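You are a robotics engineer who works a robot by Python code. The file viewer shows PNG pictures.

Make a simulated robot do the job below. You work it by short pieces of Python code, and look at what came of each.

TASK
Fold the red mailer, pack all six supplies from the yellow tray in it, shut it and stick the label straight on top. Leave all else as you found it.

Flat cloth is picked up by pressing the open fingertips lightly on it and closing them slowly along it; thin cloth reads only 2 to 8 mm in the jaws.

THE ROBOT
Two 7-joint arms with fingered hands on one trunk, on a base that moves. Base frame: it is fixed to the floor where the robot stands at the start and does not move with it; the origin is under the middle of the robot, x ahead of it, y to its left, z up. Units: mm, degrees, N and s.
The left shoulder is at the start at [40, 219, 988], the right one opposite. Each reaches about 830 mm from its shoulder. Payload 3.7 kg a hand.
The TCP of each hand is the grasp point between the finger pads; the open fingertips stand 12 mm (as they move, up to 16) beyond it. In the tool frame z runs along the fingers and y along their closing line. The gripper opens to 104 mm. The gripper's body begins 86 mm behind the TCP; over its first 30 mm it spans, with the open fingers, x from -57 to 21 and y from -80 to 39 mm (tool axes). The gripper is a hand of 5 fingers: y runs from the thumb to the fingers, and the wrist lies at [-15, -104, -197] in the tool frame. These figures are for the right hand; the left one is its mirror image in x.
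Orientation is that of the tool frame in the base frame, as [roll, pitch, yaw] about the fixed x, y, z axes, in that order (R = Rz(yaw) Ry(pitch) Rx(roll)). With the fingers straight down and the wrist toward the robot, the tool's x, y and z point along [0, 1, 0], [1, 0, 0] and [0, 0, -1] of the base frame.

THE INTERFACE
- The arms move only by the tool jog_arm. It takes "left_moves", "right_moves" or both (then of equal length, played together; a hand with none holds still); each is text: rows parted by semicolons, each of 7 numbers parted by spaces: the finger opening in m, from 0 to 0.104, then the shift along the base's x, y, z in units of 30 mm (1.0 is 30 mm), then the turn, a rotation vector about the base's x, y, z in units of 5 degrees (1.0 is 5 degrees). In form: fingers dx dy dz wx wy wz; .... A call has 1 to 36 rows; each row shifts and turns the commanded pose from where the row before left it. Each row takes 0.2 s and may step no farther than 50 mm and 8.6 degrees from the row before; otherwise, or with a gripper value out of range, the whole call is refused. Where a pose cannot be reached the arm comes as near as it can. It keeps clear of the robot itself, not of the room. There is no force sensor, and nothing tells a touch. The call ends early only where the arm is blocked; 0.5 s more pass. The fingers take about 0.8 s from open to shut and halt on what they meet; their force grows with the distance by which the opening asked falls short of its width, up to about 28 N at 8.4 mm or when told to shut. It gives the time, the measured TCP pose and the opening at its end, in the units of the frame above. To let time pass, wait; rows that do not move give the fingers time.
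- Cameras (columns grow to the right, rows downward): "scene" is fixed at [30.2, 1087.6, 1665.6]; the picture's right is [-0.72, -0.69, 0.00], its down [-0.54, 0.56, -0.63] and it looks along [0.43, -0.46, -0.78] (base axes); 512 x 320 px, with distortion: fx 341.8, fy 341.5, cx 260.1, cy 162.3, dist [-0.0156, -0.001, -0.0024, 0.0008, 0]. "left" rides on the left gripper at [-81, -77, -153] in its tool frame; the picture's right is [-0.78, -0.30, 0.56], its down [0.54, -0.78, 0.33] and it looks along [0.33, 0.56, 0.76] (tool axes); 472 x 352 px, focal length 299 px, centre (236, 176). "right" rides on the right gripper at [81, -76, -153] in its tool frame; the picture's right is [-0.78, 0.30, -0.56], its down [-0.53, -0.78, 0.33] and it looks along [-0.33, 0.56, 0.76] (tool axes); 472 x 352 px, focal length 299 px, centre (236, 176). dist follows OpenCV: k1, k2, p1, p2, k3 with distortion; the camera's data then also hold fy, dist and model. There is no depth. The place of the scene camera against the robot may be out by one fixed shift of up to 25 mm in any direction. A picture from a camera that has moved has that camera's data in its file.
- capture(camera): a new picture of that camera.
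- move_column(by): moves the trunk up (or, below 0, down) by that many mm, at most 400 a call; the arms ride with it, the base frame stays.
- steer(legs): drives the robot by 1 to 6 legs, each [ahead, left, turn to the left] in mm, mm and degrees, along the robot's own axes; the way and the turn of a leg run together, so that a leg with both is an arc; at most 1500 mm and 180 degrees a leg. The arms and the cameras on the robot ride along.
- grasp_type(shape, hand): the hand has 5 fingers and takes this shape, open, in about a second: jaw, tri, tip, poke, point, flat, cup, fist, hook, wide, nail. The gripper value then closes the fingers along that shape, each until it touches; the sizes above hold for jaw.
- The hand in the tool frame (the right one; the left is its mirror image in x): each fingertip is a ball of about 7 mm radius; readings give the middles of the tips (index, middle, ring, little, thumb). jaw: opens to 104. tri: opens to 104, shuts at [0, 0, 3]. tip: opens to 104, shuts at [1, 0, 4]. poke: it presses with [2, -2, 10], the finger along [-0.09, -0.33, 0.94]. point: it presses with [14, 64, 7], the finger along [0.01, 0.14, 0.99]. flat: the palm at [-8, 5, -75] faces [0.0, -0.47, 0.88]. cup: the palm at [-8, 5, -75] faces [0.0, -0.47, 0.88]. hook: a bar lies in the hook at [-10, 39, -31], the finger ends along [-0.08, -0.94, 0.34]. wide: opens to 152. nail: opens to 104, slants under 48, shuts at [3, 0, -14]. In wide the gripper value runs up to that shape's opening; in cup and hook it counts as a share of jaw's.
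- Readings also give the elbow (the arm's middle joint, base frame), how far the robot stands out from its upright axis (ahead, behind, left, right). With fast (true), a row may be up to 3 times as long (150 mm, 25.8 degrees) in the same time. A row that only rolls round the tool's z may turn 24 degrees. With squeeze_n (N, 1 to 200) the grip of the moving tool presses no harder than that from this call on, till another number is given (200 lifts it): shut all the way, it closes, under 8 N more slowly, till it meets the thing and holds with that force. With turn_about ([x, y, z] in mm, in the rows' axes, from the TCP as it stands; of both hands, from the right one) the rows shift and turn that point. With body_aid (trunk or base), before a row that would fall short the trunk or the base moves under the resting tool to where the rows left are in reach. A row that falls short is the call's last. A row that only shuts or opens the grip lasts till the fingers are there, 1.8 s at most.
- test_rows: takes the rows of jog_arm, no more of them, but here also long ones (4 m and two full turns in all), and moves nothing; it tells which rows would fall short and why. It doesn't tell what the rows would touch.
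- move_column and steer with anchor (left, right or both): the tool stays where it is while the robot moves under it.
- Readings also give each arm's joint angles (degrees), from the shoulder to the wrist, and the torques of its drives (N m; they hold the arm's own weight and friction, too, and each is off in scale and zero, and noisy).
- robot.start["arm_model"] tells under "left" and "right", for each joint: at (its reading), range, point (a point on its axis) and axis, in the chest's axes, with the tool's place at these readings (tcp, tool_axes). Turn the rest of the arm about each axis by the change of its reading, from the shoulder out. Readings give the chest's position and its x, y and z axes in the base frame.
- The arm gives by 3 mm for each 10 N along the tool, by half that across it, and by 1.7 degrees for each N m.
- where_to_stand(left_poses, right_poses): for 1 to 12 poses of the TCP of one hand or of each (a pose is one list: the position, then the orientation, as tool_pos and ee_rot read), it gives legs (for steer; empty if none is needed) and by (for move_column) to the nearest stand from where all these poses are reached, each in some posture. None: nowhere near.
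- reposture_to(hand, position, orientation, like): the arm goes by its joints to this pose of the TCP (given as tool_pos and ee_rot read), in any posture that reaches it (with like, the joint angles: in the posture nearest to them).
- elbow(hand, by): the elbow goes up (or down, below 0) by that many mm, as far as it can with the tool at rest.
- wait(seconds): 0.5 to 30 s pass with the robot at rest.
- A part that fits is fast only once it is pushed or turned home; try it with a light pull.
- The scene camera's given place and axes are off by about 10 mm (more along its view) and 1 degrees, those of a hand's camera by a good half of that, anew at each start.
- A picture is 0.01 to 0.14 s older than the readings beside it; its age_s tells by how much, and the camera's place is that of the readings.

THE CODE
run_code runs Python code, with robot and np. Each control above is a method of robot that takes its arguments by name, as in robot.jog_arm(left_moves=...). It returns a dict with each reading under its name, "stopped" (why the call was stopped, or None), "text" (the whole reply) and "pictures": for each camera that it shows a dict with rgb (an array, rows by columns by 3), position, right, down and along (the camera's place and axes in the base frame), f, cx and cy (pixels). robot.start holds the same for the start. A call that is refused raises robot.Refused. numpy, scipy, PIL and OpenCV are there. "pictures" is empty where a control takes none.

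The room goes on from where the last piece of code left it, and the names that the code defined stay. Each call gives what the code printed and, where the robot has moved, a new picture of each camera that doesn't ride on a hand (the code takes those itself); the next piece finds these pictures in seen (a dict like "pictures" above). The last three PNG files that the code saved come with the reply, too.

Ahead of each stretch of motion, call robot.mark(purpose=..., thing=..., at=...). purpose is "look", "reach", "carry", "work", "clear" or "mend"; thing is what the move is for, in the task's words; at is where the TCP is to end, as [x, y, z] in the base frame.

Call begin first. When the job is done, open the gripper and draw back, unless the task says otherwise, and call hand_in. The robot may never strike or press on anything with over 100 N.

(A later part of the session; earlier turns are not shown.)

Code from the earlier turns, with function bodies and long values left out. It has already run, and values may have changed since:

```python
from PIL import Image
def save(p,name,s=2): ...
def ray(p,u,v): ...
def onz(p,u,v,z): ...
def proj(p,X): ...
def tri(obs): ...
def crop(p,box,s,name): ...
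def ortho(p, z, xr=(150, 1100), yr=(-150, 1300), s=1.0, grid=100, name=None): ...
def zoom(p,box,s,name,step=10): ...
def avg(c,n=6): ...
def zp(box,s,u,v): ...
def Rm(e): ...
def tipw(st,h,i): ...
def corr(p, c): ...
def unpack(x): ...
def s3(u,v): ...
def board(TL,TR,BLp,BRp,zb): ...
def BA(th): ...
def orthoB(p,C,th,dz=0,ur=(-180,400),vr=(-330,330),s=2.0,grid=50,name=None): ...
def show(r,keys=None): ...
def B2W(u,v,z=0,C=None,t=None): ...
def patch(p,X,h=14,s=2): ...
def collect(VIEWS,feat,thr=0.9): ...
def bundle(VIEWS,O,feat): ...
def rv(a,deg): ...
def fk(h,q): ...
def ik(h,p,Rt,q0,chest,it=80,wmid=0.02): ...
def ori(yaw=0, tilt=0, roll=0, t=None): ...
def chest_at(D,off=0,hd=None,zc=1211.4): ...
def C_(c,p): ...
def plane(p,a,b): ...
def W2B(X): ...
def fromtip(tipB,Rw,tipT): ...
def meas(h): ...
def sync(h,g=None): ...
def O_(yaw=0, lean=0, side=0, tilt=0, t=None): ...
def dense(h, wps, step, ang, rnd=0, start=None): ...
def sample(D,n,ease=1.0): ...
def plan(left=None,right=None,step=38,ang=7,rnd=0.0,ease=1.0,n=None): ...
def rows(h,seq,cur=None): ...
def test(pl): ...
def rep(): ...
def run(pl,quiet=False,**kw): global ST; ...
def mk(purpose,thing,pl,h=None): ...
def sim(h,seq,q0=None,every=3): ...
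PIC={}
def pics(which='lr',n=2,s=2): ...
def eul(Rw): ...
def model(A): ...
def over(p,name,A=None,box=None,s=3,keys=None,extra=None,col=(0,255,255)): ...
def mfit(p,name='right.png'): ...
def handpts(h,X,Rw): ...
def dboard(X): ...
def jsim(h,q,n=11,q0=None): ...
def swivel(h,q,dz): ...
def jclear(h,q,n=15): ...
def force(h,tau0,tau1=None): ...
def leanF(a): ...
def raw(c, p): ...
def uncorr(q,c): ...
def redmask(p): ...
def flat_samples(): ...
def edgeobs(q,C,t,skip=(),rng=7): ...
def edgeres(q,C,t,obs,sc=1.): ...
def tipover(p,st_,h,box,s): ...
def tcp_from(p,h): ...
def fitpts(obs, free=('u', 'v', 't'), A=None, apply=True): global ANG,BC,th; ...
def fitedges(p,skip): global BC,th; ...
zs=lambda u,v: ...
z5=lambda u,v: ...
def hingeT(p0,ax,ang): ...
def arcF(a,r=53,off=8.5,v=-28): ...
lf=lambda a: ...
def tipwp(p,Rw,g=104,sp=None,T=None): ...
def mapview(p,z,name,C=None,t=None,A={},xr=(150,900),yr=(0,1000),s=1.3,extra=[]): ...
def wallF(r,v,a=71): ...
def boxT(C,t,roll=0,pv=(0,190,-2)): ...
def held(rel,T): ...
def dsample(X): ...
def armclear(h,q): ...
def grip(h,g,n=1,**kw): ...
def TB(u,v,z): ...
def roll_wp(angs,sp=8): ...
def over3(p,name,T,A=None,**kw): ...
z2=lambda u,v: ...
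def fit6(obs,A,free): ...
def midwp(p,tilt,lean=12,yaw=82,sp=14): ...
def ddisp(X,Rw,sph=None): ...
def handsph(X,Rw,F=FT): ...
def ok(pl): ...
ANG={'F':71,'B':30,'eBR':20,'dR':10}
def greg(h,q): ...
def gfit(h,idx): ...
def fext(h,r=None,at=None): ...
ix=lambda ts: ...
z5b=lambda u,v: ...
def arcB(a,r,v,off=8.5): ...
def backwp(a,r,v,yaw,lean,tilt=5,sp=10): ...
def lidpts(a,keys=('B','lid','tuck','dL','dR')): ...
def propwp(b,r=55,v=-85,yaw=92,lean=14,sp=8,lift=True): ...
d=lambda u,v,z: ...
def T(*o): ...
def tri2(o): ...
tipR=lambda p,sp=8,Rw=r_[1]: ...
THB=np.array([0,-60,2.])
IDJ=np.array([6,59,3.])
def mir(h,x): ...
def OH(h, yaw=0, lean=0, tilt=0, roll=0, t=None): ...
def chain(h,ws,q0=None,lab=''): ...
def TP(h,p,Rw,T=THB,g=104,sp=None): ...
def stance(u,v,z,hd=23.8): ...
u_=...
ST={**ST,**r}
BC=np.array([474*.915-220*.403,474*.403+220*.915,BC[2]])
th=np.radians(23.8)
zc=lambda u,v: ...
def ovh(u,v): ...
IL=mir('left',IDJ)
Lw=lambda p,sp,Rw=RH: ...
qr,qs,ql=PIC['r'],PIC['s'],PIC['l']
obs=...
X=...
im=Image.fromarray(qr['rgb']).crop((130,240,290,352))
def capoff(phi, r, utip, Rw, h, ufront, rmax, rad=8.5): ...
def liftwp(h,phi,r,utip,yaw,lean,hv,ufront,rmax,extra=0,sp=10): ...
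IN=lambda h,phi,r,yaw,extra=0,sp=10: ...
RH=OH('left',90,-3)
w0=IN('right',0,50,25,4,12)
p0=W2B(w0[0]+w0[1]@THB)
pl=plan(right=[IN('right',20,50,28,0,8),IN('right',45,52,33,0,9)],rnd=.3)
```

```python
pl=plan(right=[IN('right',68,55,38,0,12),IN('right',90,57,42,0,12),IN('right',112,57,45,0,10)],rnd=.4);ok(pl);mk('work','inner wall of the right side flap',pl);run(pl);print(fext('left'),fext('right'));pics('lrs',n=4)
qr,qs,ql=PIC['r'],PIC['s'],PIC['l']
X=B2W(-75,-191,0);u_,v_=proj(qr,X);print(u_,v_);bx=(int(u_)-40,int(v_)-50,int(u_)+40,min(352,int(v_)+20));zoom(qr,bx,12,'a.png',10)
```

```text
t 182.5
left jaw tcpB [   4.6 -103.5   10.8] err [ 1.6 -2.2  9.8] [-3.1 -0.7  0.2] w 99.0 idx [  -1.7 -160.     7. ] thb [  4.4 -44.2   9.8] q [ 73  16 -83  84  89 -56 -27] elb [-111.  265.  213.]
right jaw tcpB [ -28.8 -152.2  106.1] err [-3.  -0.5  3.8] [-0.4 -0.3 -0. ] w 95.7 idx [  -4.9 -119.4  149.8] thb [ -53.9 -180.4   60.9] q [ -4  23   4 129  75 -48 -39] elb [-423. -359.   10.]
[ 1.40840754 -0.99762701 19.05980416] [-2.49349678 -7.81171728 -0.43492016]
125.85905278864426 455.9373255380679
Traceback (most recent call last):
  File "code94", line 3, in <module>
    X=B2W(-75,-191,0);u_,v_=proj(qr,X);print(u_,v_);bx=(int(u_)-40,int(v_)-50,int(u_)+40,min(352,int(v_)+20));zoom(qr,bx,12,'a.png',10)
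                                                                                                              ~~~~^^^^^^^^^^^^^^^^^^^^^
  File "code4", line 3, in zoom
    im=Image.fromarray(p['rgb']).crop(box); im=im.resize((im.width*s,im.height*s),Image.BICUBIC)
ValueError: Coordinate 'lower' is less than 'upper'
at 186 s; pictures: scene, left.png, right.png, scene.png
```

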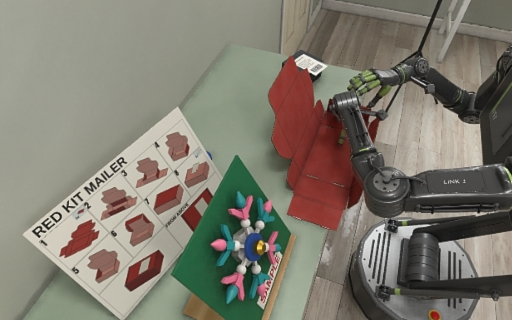

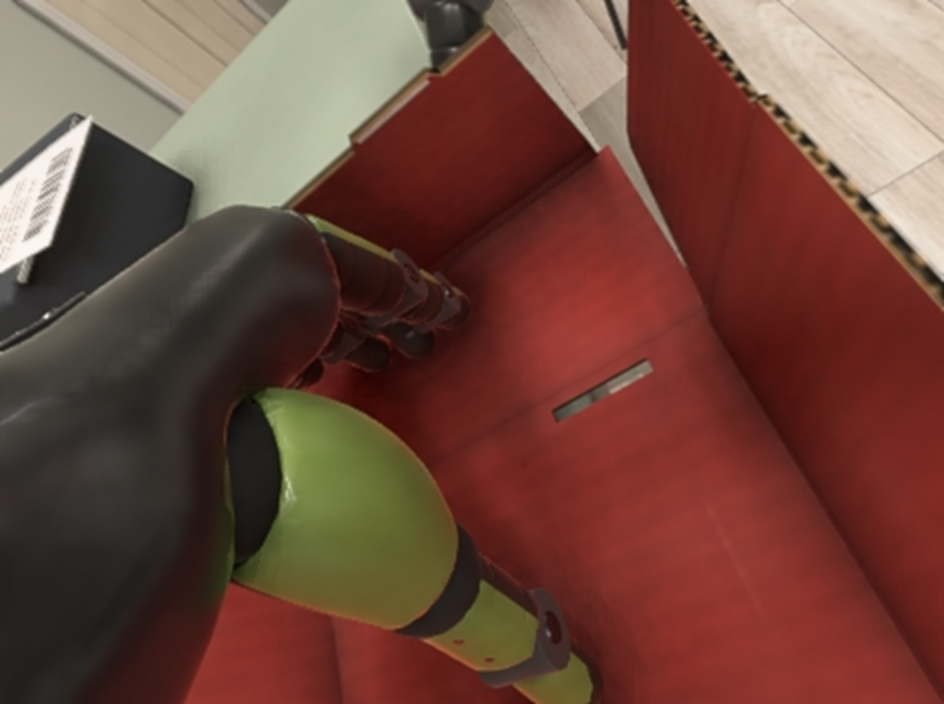

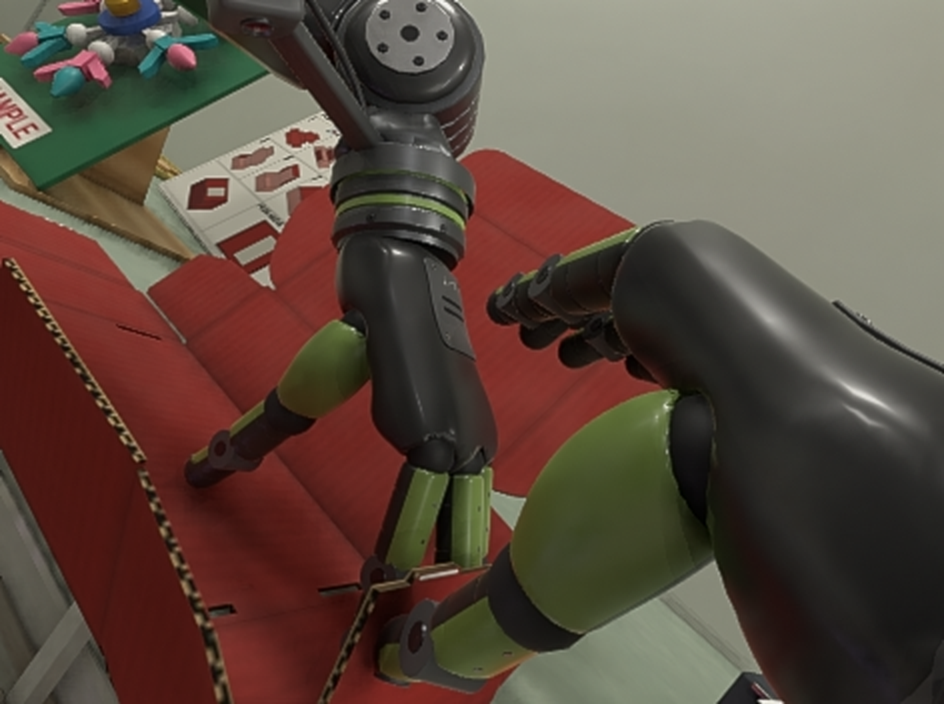

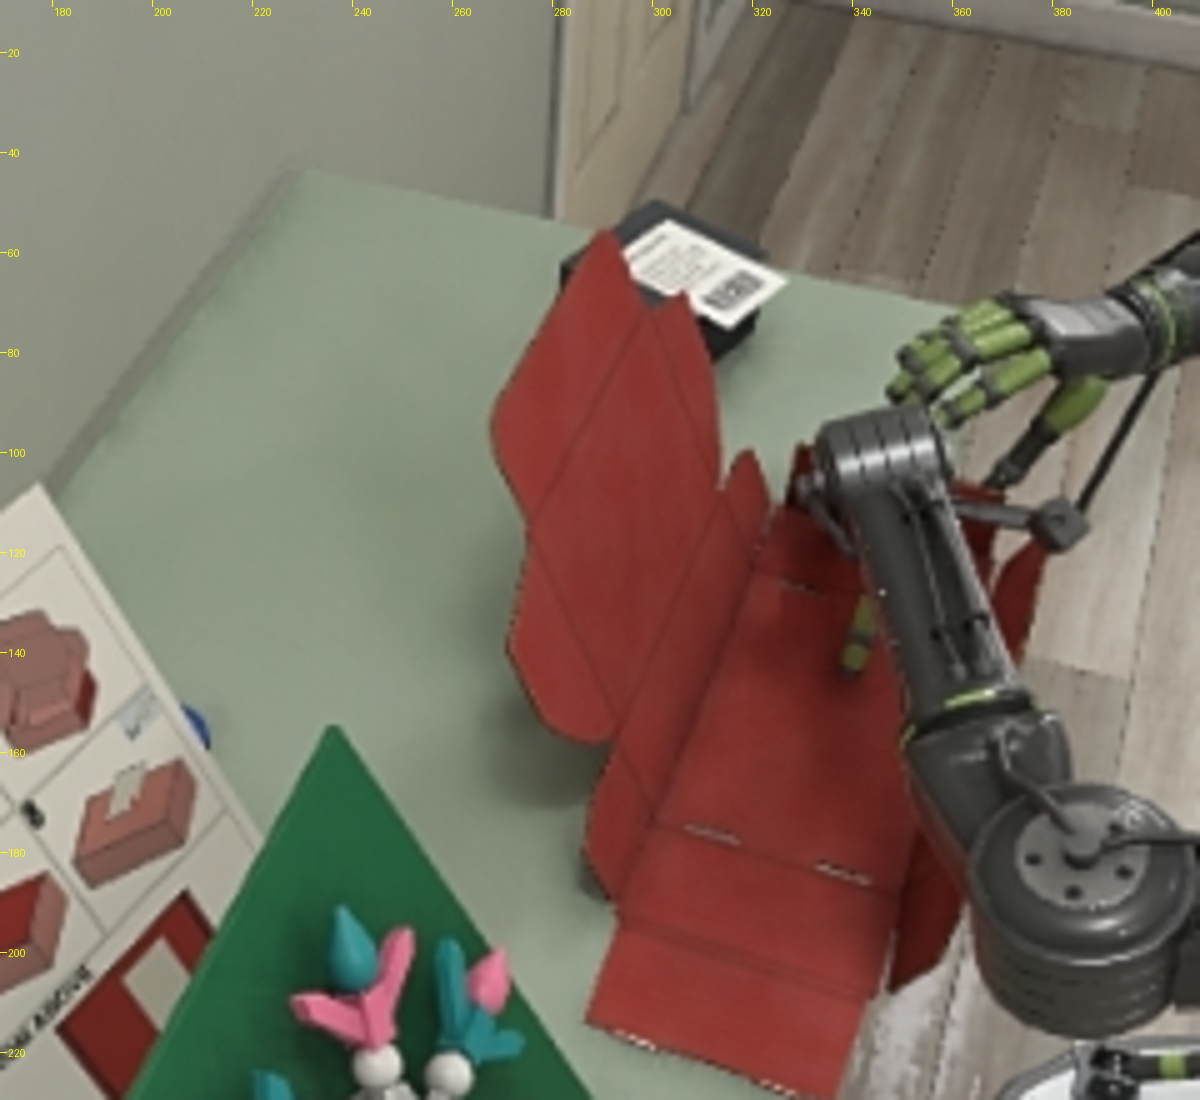

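```python
obs=[(ql,('slR1',0),z2(653,370)),(ql,('slR1',1),z2(559,422)),(ql,('slR1',2),z2(553,409)),(ql,('slR1',3),z2(646,359)),(ql,('iR',1),z2(490,37)),(ql,('iR',0),z2(594,154)),(ql,('oR',1),z2(609,147)),
(qr,('iR',1),z2(370,588)),(qr,('slR0',0),z2(318,590)),(qr,('slL0',0),z2(118,326)),(qs,('iL',10),zs(586,1021)),(qs,('tuck',2),zs(605,230)),(qs,('eFL',2),zs(891,990))]
fitpts(obs,free=('u','v','t','B','sR','iR'),A={**ANG,'sR':55,'iR':50})
over(ql,'a.png',box=(220,0,360,120),s=7);over(qr,'b.png',s=2);zoom(ql,(260,50,330,110),14,'c.png',10)
rep();print('nC',0.915*BC[0]+0.403*BC[1]);print([ovh(*p) for p in((-71,-264),(-78,-175),(-76,0),(-78,175),(-71,264))])
```

```text
{'u': np.float64(10.0), 'v': np.float64(-0.0), 't': np.float64(-2.7), 'B': np.float64(62.3), 'sR': np.float64(104.6), 'iR': np.float64(-0.6)} res [-0.2  0.9  0.6  0.7  0.7  0.1 -0.5 -0.7  3.4  0.7  0.7 -0.4 -0.5 -0.4
  4.1  0.3  0.6 -0.7 -0.2  1.2  1.5  0.3 -0.2 -1.1 -0.8 -0.5]
pose [337.1 402.6 853.6] 22.5
left jaw tcpB [  -0.5 -103.6   10.8] err [ 1.7 -2.2  9.8] [-3.1 -0.9  0.2] w 99.0 idx [  -4.1 -160.4    7. ] thb [ -3.5 -44.4   9.8] q [ 73  16 -83  84  89 -56 -27] elb [-133.  259.  213.]
right jaw tcpB [ -31.5 -153.9  106.1] err [-2.9 -0.6  3.8] [-0.4 -0.3 -0. ] w 95.7 idx [  -9.2 -119.9  149.8] thb [ -55.3 -183.2   60.9] q [ -4  23   4 129  75 -48 -39] elb [-416. -379.   10.]
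nC 470.7278820072619
[np.float64(37.1), np.float64(42.1), np.float64(36.2), np.float64(34.4), np.float64(25.4)]
at 186 s; pictures: a.png, b.png, c.png
```

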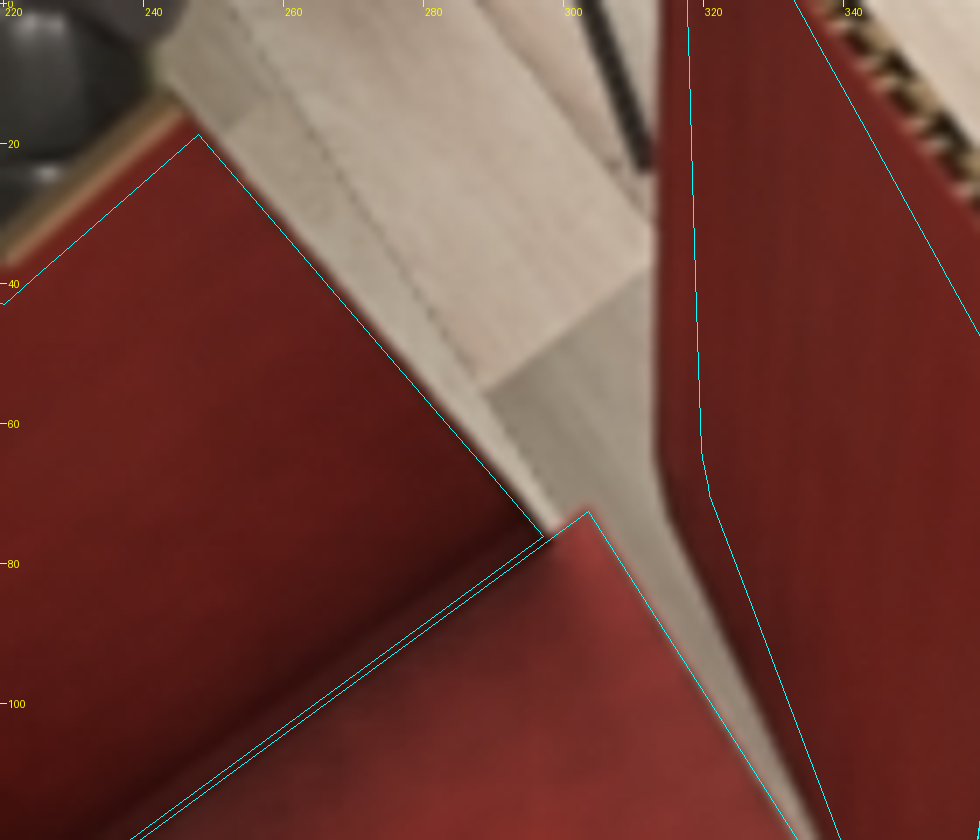

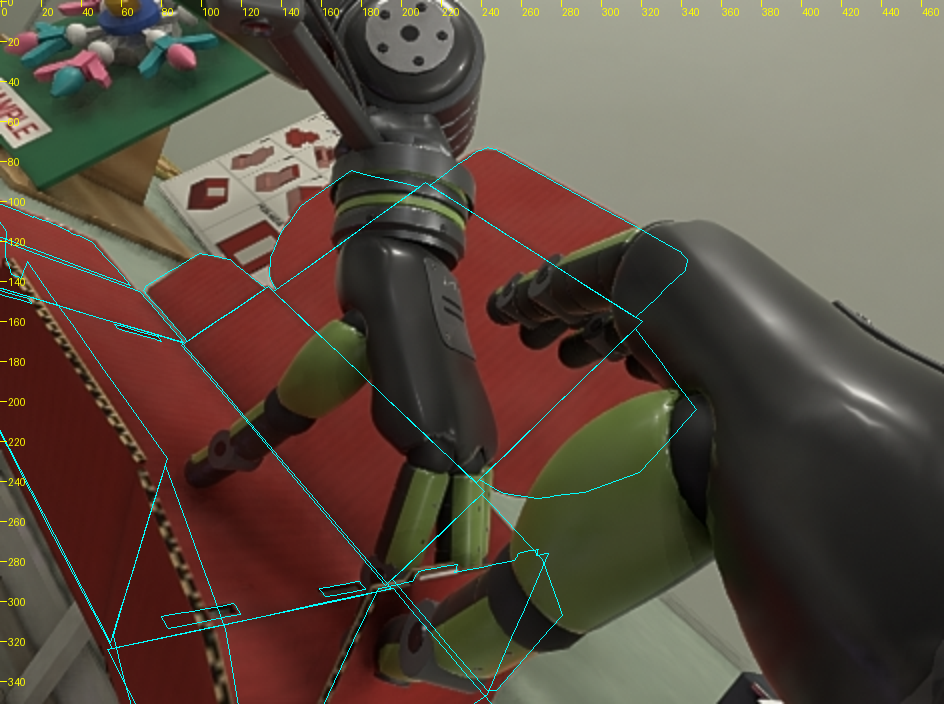

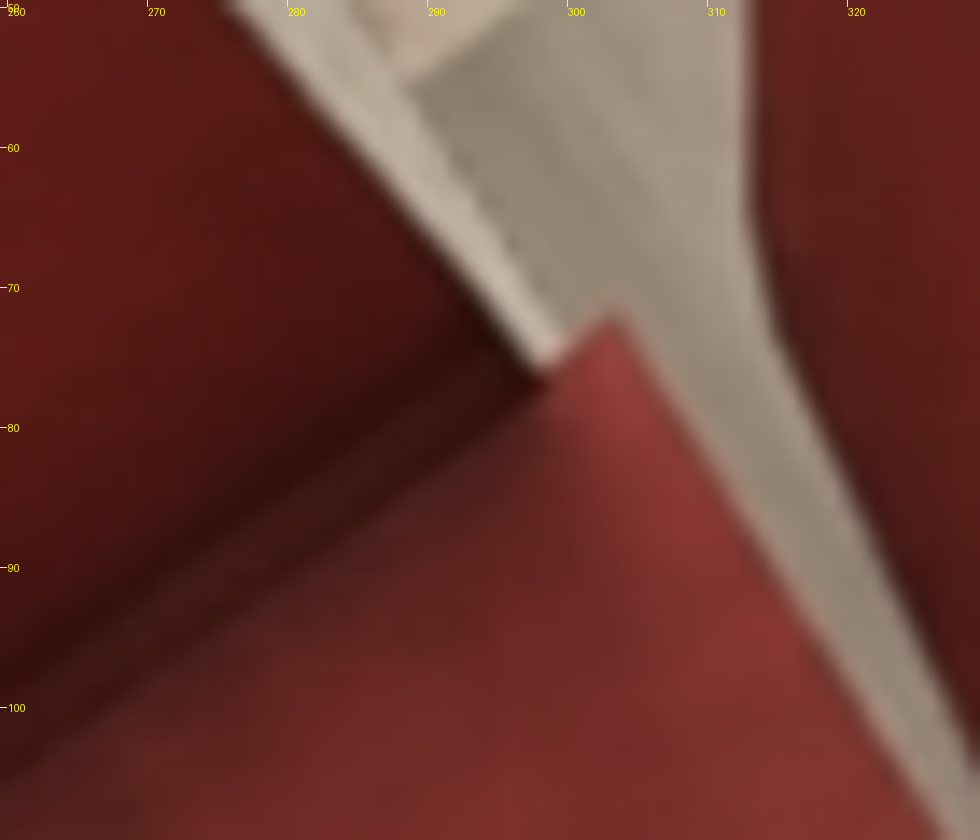

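```python
ANG.update(sR=25,iR=25,F=68)
def IDX_(g): return np.array([6,7+g/2,3.5])
def THB_(g): return np.array([0,-8-g/2,2.5])
def FW(h,p,Rw,g,sp): return TP(h,p,Rw,IDX_(g),g,sp)
def HW(h,v,z,sp,u=3,lean=-1): return (B2W(u,v if h=='left' else -v,z),OH(h,90,lean),104,sp)
h='right'
pl=plan(right=[TP(h,(-55,-212,58),OH(h,42,48),sp=14),TP(h,(-55,-242,66),OH(h,38,42),sp=18)],rnd=.3)
ok(pl);mk('clear','inner wall of the right side flap',pl);run(pl,quiet=True)
Rb=OH(h,4,3)
pl=plan(left=[HW('left',-95,30,16),HW('left',45,28,36),HW('left',52,-1,10)],
        right=[TP(h,(-45,-245,95),OH(h,30,32),sp=20),FW(h,(112,-190,98),Rb,48,30),FW(h,(120,-178,62),Rb,48,20)],rnd=.4)
test(pl);print([ddisp(p,R_) for p,R_,g in pl['right']])
ok(pl);mk('reach','right back ear of the red mailer',pl);run(pl);print(fext('left'),fext('right'));pics('lrs')
over(PIC['r'],'b.png',s=2)
```

```text
TEST 11 every row is in reach
left fingertips at the last pose, as now bent (base frame): [[335.0, 398.0, 847.0], [352.0, 403.0, 846.0], [367.0, 408.0, 850.0], [380.0, 417.0, 868.0], [296.0, 507.0, 851.0]]
right fingertips at the last pose, as now bent (base frame): [[540.0, 297.0, 918.0], [547.0, 282.0, 917.0], [556.0, 267.0, 921.0], [559.0, 251.0, 940.0], [437.0, 240.0, 914.0]]
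[139, 135, 125, 109, 93, 79, 66, 55, 44, 35, 33]
t 194.1
left jaw tcpB [ 4.4 52.6  9.1] err [ 1.4  0.6 10.1] [-2.2 -0.4  0.2] w 99.1 idx [-1.9 -4.   6.4] thb [  4.3 111.9   7. ] q [ 69  38 -77  91 101 -61 -48] elb [-188.  371.  213.]
right jaw tcpB [  89.1 -185.9   63.2] err [-0.2  0.3 -0.6] [-0.1  0.2  0.1] w 47.8 idx [ 119.8 -177.5   61.5] thb [  57.1 -187.8   58.5] q [ 37  16 -21 106  15 -97  22] elb [-215. -326.   67.]
[-1.53566817  0.10959801 18.41536033] [ 0.72150549  0.26083561 -0.36142891]
at 194 s; pictures: scene, right.png, scene.png, b.png
```

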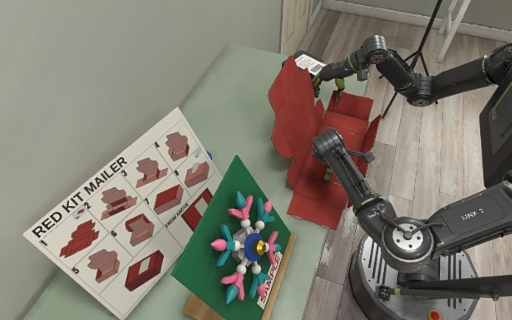

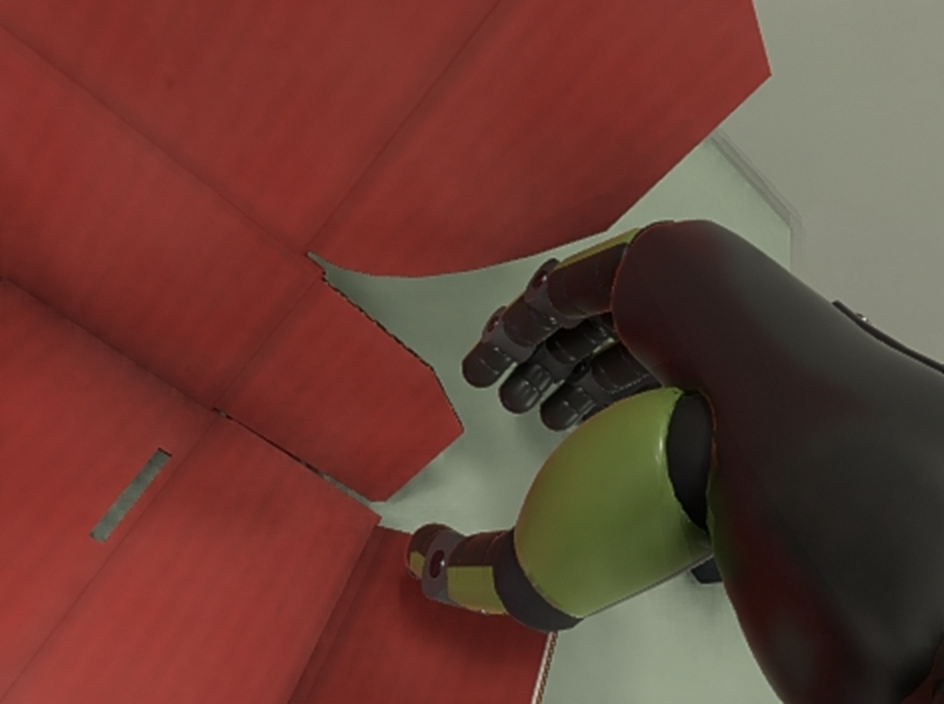

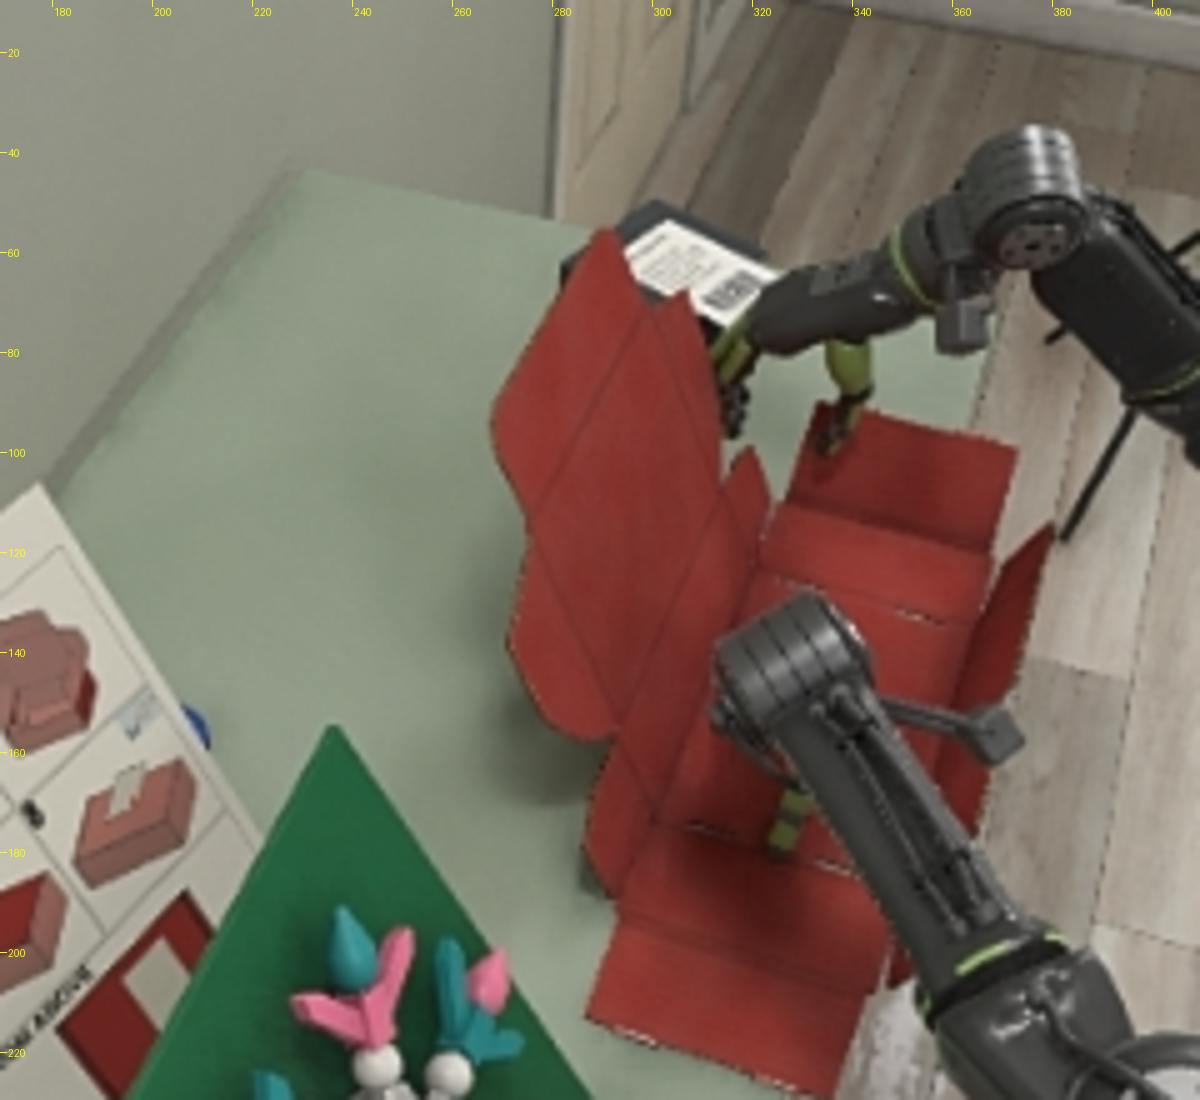

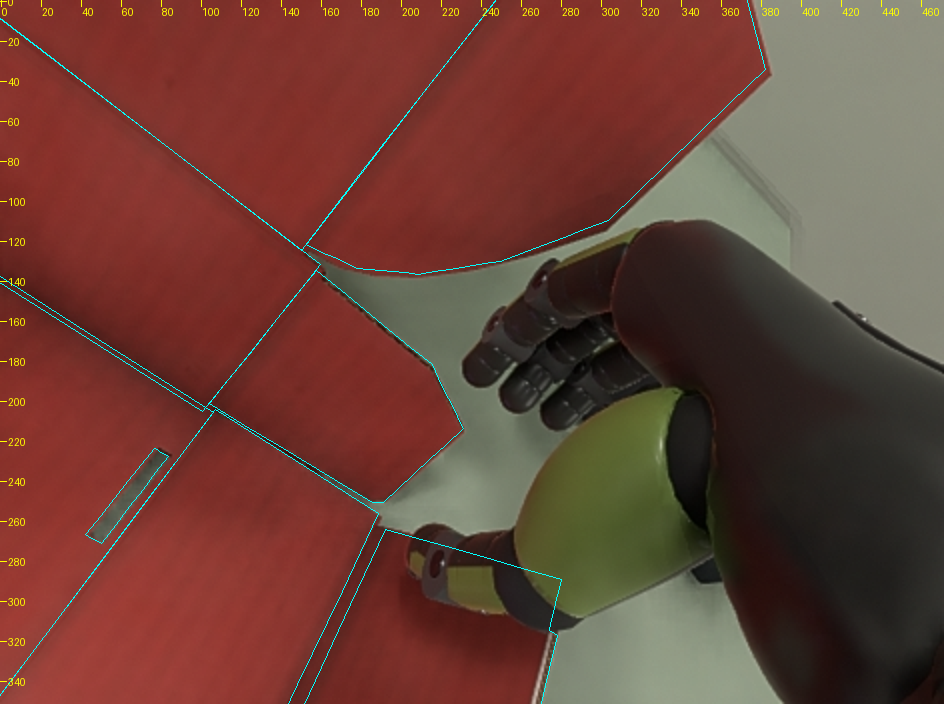

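```python
def backear(h,g=48):
    Rb=OH(h,4,3);Rc=OH(h,12,6)
    return [FW(h,(117,-175,38),Rb,g,14),FW(h,(88,-173,36),Rb,g,13),FW(h,(63,-165,37),Rb,g,13),FW(h,(45,-150,38),Rb,g,14),FW(h,(35,-128,40),Rb,g,14),FW(h,(35,-103,41),Rc,g,14),FW(h,(45,-83,42),Rc,g,12),FW(h,(65,-69,42),Rc,g,10)]
pl=plan(right=backear('right'),rnd=.4);test(pl);print([ddisp(p,R_) for p,R_,g in pl['right']][:6])
ok(pl);mk('work','right back ear of the red mailer',pl);run(pl);print(fext('left'),fext('right'));pics('lrs')
```

```text
TEST 17 every row is in reach
right fingertips at the last pose, as now bent (base frame): [[422.0, 365.0, 896.0], [432.0, 350.0, 896.0], [441.0, 338.0, 900.0], [450.0, 324.0, 912.0], [374.0, 324.0, 890.0]]
[31, 30, 31, 34, 41, 51]
t 198.0
left jaw tcpB [ 2.9 51.   8.9] err [-0.1 -1.   9.9] [-2.3 -0.4 -0.1] w 95.8 idx [-3.7 -5.6  6.3] thb [  2.6 108.6   5.5] q [ 69  38 -77  91 101 -61 -48] elb [-188.  371.  213.]
right jaw tcpB [ 31.6 -80.   43. ] err [-4.2  1.4  0.8] [-0.   0.1 -0.1] w 46.6 idx [ 61.5 -67.7  41.6] thb [  0.4 -86.1  36.5] q [ 35  13 -37 114  11 -95  33] elb [-227. -309.   56.]
[-1.92800924 -1.67337074 17.81419103] [ 0.26089615  0.50946884 -0.29732797]
at 200 s; pictures: scene, left.png, right.png, scene.png
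```

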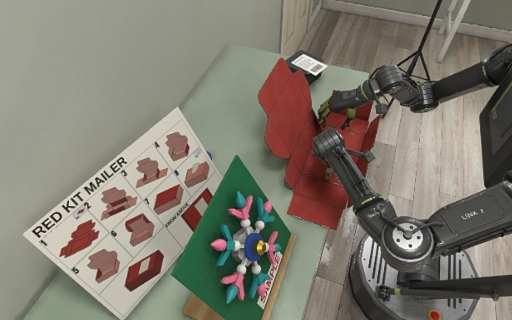

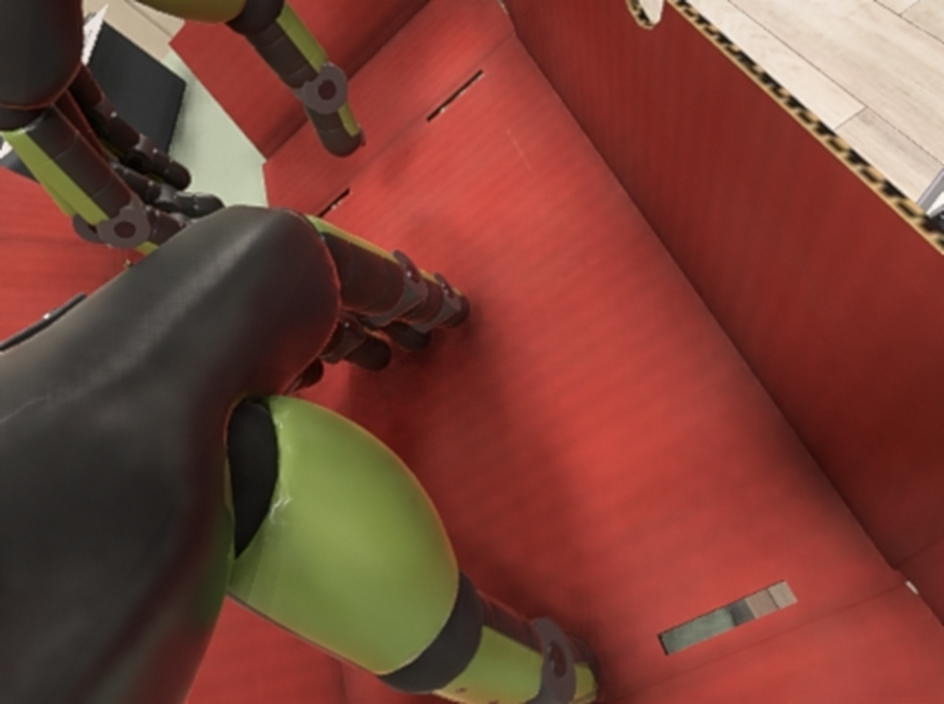

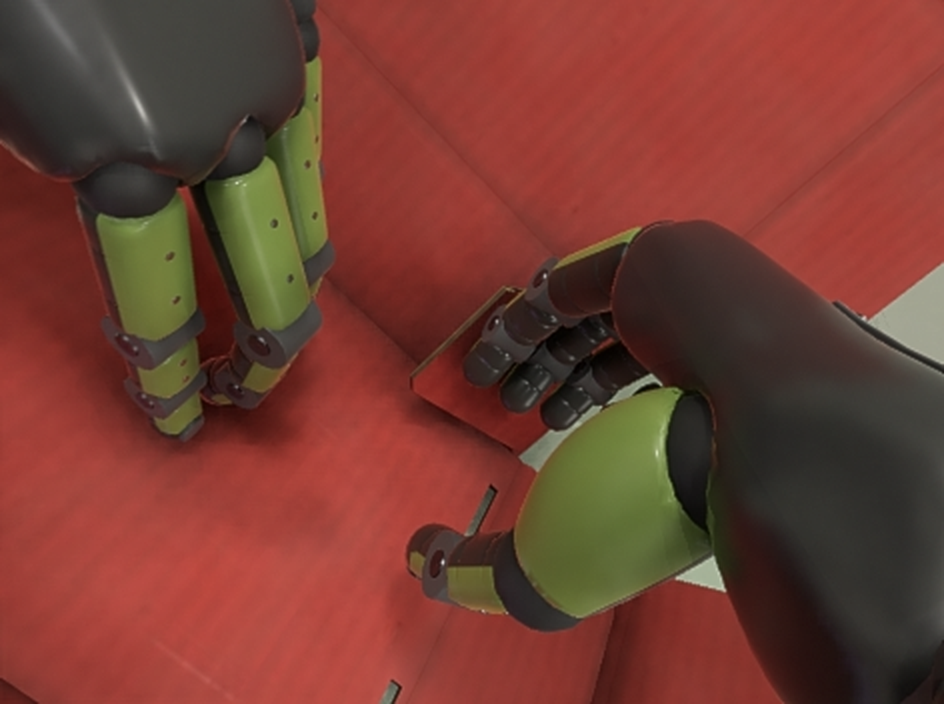

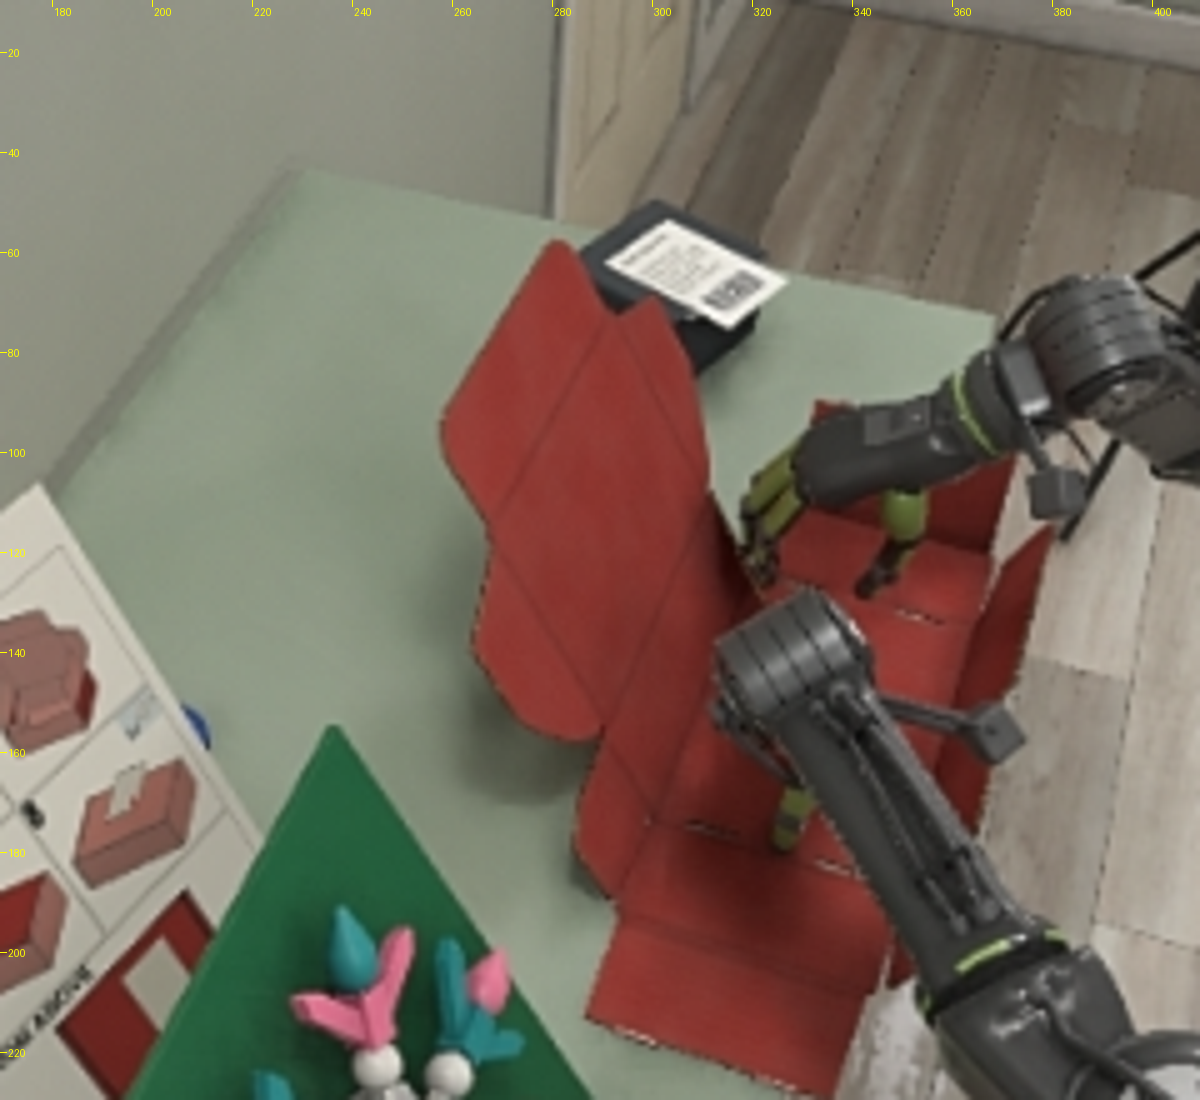

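```python
qr,qs,ql=PIC['r'],PIC['s'],PIC['l']
obs=[(qr,('eBR',2),z2(411,386)),(qr,('eBR',3),z2(506,288)),(qs,('tuck',2),zs(557,241)),(qs,('dR',5),zs(653,297)),(qs,('B',1),zs(709,491))]
fitpts(obs,free=('B','eBR'),A={**ANG,'eBR':140,'B':54})
```

```text
{'B': np.float64(55.6), 'eBR': np.float64(143.4)} res [-0.6 -0.8  0.8  0.6 -0.3 -0.6  0.2  0.5  0.2  0.7]
pose [337.1 402.6 853.6] 22.5
at 200 s; pictures: none, as the robot has not moved
```

```python
def TW(h,p,Rw,sp,g=104): return TP(h,p,Rw,THB_(g),g,sp)
def backout(h): return [FW(h,(73,-67,42),OH(h,12,6),48,8),FW(h,(42,-98,64),OH(h,12,6),48,20),FW(h,(20,-135,102),OH(h,10,12),56,26)]
def frontear(h):
    Rf=OH(h,8,30)
    return [TW(h,(-108,-172,84),Rf,30),TW(h,(-118,-171,50),Rf,22),TW(h,(-110,-170,33),Rf,14),TW(h,(-76,-169,33),Rf,13),TW(h,(-54,-160,34),Rf,14),TW(h,(-40,-146,35),Rf,14),TW(h,(-31,-125,36),Rf,14),TW(h,(-31,-102,38),Rf,14),TW(h,(-42,-82,40),Rf,12),TW(h,(-66,-67,41),Rf,10)]
pl=plan(right=backout('right')+frontear('right')[:2],rnd=.35);test(pl);ok(pl);mk('reach','right front ear of the red mailer',pl);run(pl,quiet=True)
pl=plan(right=frontear('right')[2:],rnd=.4);ok(pl);mk('work','right front ear of the red mailer',pl);run(pl);print(fext('left'),fext('right'));pics('lrs')
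```

```text
TEST 11 right hand would fall short: row 8, 9 (row 8: joint 4 at its end (1 is at the shoulder); short by 8.0 mm and 3.0 degrees; the last pose is in reach with the trunk moved by 50.0 mm; with body_aid the robot looks for a place from which the rows are in reach)
right fingertips at the last pose, as now bent (base frame): [[358.0, 246.0, 949.0], [367.0, 230.0, 949.0], [373.0, 217.0, 953.0], [377.0, 200.0, 963.0], [313.0, 213.0, 918.0]]
Traceback (most recent call last):
  File "code99", line 6, in <module>
    pl=plan(right=backout('right')+frontear('right')[:2],rnd=.35);test(pl);ok(pl);mk('reach','right front ear of the red mailer',pl);run(pl,quiet=True)
                                                                           ~~^^^^
  File "code51", line 8, in ok
    r=robot.test_rows(**{h+'_moves':rows(h,s[:36]) for h,s in pl.items()});assert 'every row' in r['text'],r['text'][:600]
                                                                                  ^^^^^^^^^^^^^^^^^^^^^^^^
AssertionError: right hand would fall short: row 8, 9 (row 8: joint 4 at its end (1 is at the shoulder); short by 8.0 mm and 3.0 degrees; the last pose is in reach with the trunk moved by 50.0 mm; with body_aid the robot looks for a place from which the rows are in reach)
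right fingertips at the last pose, as now bent (base frame): [[358.0, 246.0, 949.0], [367.0, 230.0, 949.0], [373.0, 217.0, 953.0], [377.0, 200.0, 963.0], [313.0, 213.0, 918.0]]
at 203 s; pictures: scene
```

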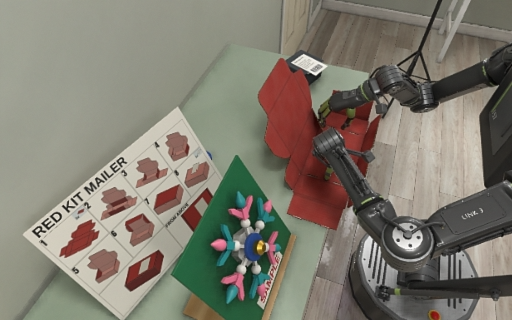

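```python
def frontear(h):
    O=lambda y,l:OH(h,y,l)
    return [TW(h,(-104,-174,86),O(52,22),30),TW(h,(-118,-172,52),O(52,22),22),TW(h,(-110,-170,33),O(50,23),14),TW(h,(-76,-169,33),O(40,28),13),TW(h,(-54,-160,34),O(30,31),14),TW(h,(-40,-146,35),O(22,31),14),TW(h,(-31,-125,36),O(15,31),14),TW(h,(-31,-102,38),O(10,30),14),TW(h,(-42,-82,40),O(8,29),12),TW(h,(-66,-67,41),O(8,28),10)]
pl=plan(right=backout('right')+frontear('right'),rnd=.35);test(pl);ok(pl)
n0=int(np.argmin([np.linalg.norm(p-frontear('right')[1][0]) for p,_,_ in pl['right']]))+1;print(n0,len(pl['right']))
pl=plan(right=backout('right')+frontear('right')[:2],rnd=.35);mk('reach','right front ear of the red mailer',pl);run(pl,quiet=True)
pl=plan(right=frontear('right')[2:],rnd=.4);ok(pl);mk('work','right front ear of the red mailer',pl);run(pl);print(fext('left'),fext('right'));pics('lrs')
```

```text
TEST 30 every row is in reach
right fingertips at the last pose, as now bent (base frame): [[368.0, 362.0, 936.0], [377.0, 347.0, 936.0], [383.0, 334.0, 940.0], [387.0, 317.0, 952.0], [322.0, 329.0, 908.0]]
14 30
t 213.7
left jaw tcpB [ 3.2 51.   9.6] err [ 0.2 -1.  10.6] [-2.2 -0.3  0.1] w 93.0 idx [-3.1 -5.5  6.9] thb [  3.5 107.    7.1] q [ 69  38 -77  91 100 -61 -48] elb [-185.  369.  213.]
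right jaw tcpB [-15.9 -59.4  71. ] err [-1.2  0.3 -0.3] [ 0.  -0.2 -0. ] w 96.2 idx [ 35.6 -46.4  95.7] thb [-61.6 -64.5  43.3] q [ 17   9 -44 131 -21 -85  35] elb [-312. -287.    6.]
[-1.49330082 -2.39031827 17.37393113] [0.74719661 0.47635232 0.0802415 ]
at 216 s; pictures: scene, left.png, right.png, scene.png
```

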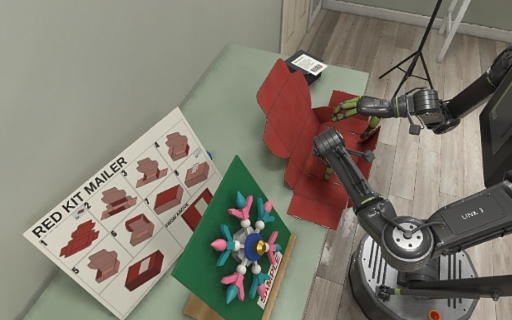

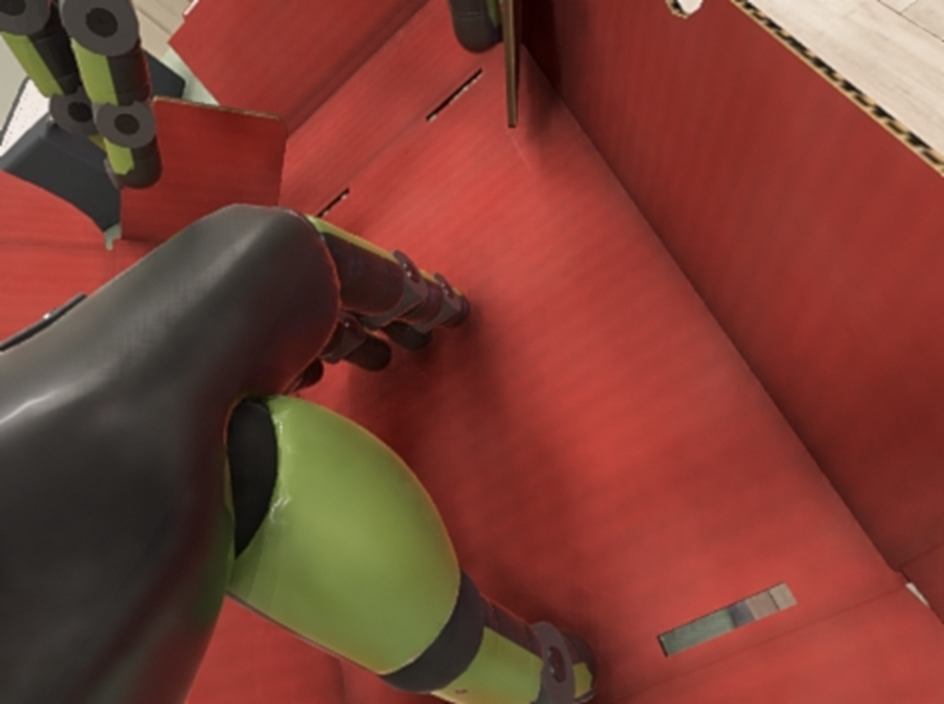

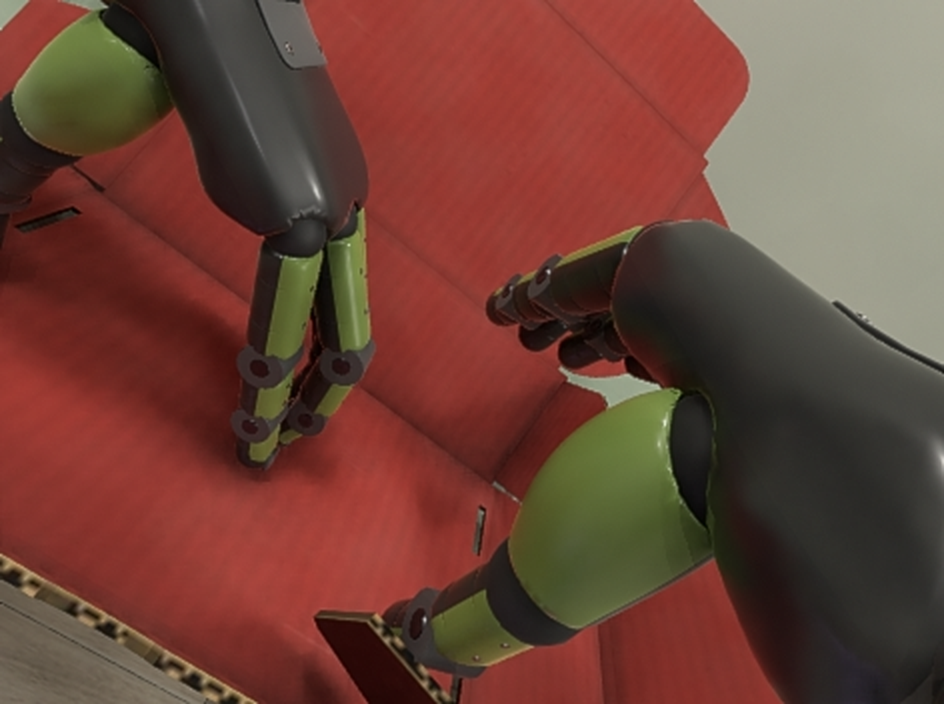

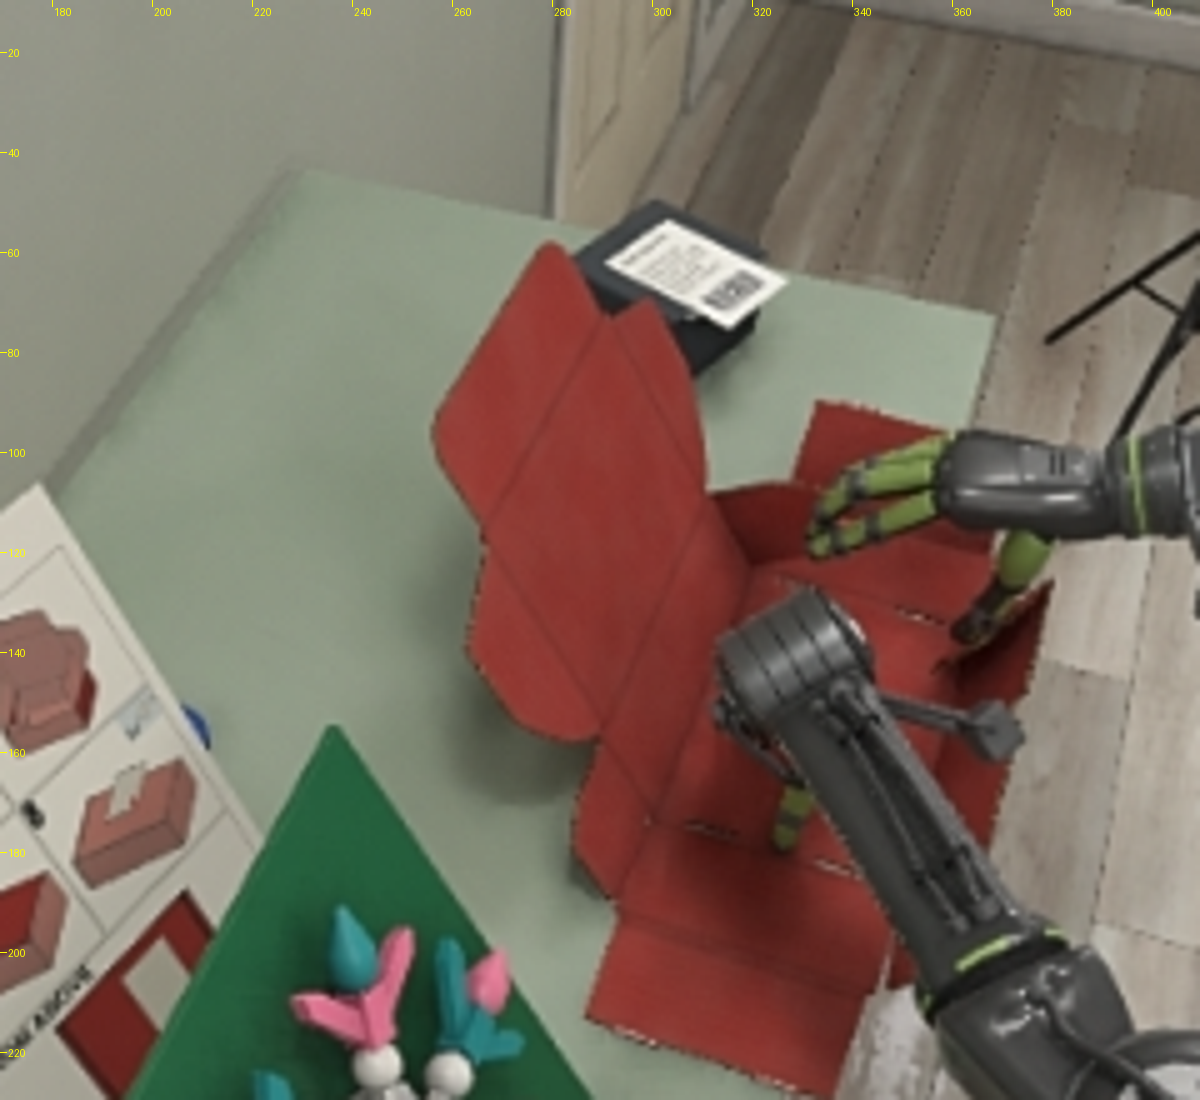

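```python
qr,qs,ql=PIC['r'],PIC['s'],PIC['l']
obs=[(ql,('eBR',3),z2(287,123)),(ql,('eBR',4),z2(154,99)),(qs,('tuck',2),zs(550,242)),(qs,('dR',5),zs(648,298)),(qs,('B',1),zs(706,491)),(qr,('eFR',3),z2(315,615)),(ql,('eFR',2),z2(512,127)),(qs,('F',1),zs(1053,581)),(qr,('lid',1),z2(704,168)),(ql,('F',4),z2(683,16))]
fitpts(obs,free=('B','eBR','F','eFR','lid'),A={**ANG,'eBR':70,'B':54,'eFR':140,'F':60})
over(PIC['l'],'a.png',s=2);over(PIC['r'],'b.png',s=2)
```

```text
{'B': np.float64(82.7), 'eBR': np.float64(109.4), 'F': np.float64(58.3), 'eFR': np.float64(157.1), 'lid': np.float64(-35.8)} res [-13.2  -0.9  19.6  19.2   0.7   2.8   5.1   1.7  10.6   0.5  28.5   0.4
   1.   -0.5   0.6   0.   -0.3  -0.3  -0.7  -6. ]
pose [337.1 402.6 853.6] 22.5
at 216 s; pictures: a.png, b.png
```

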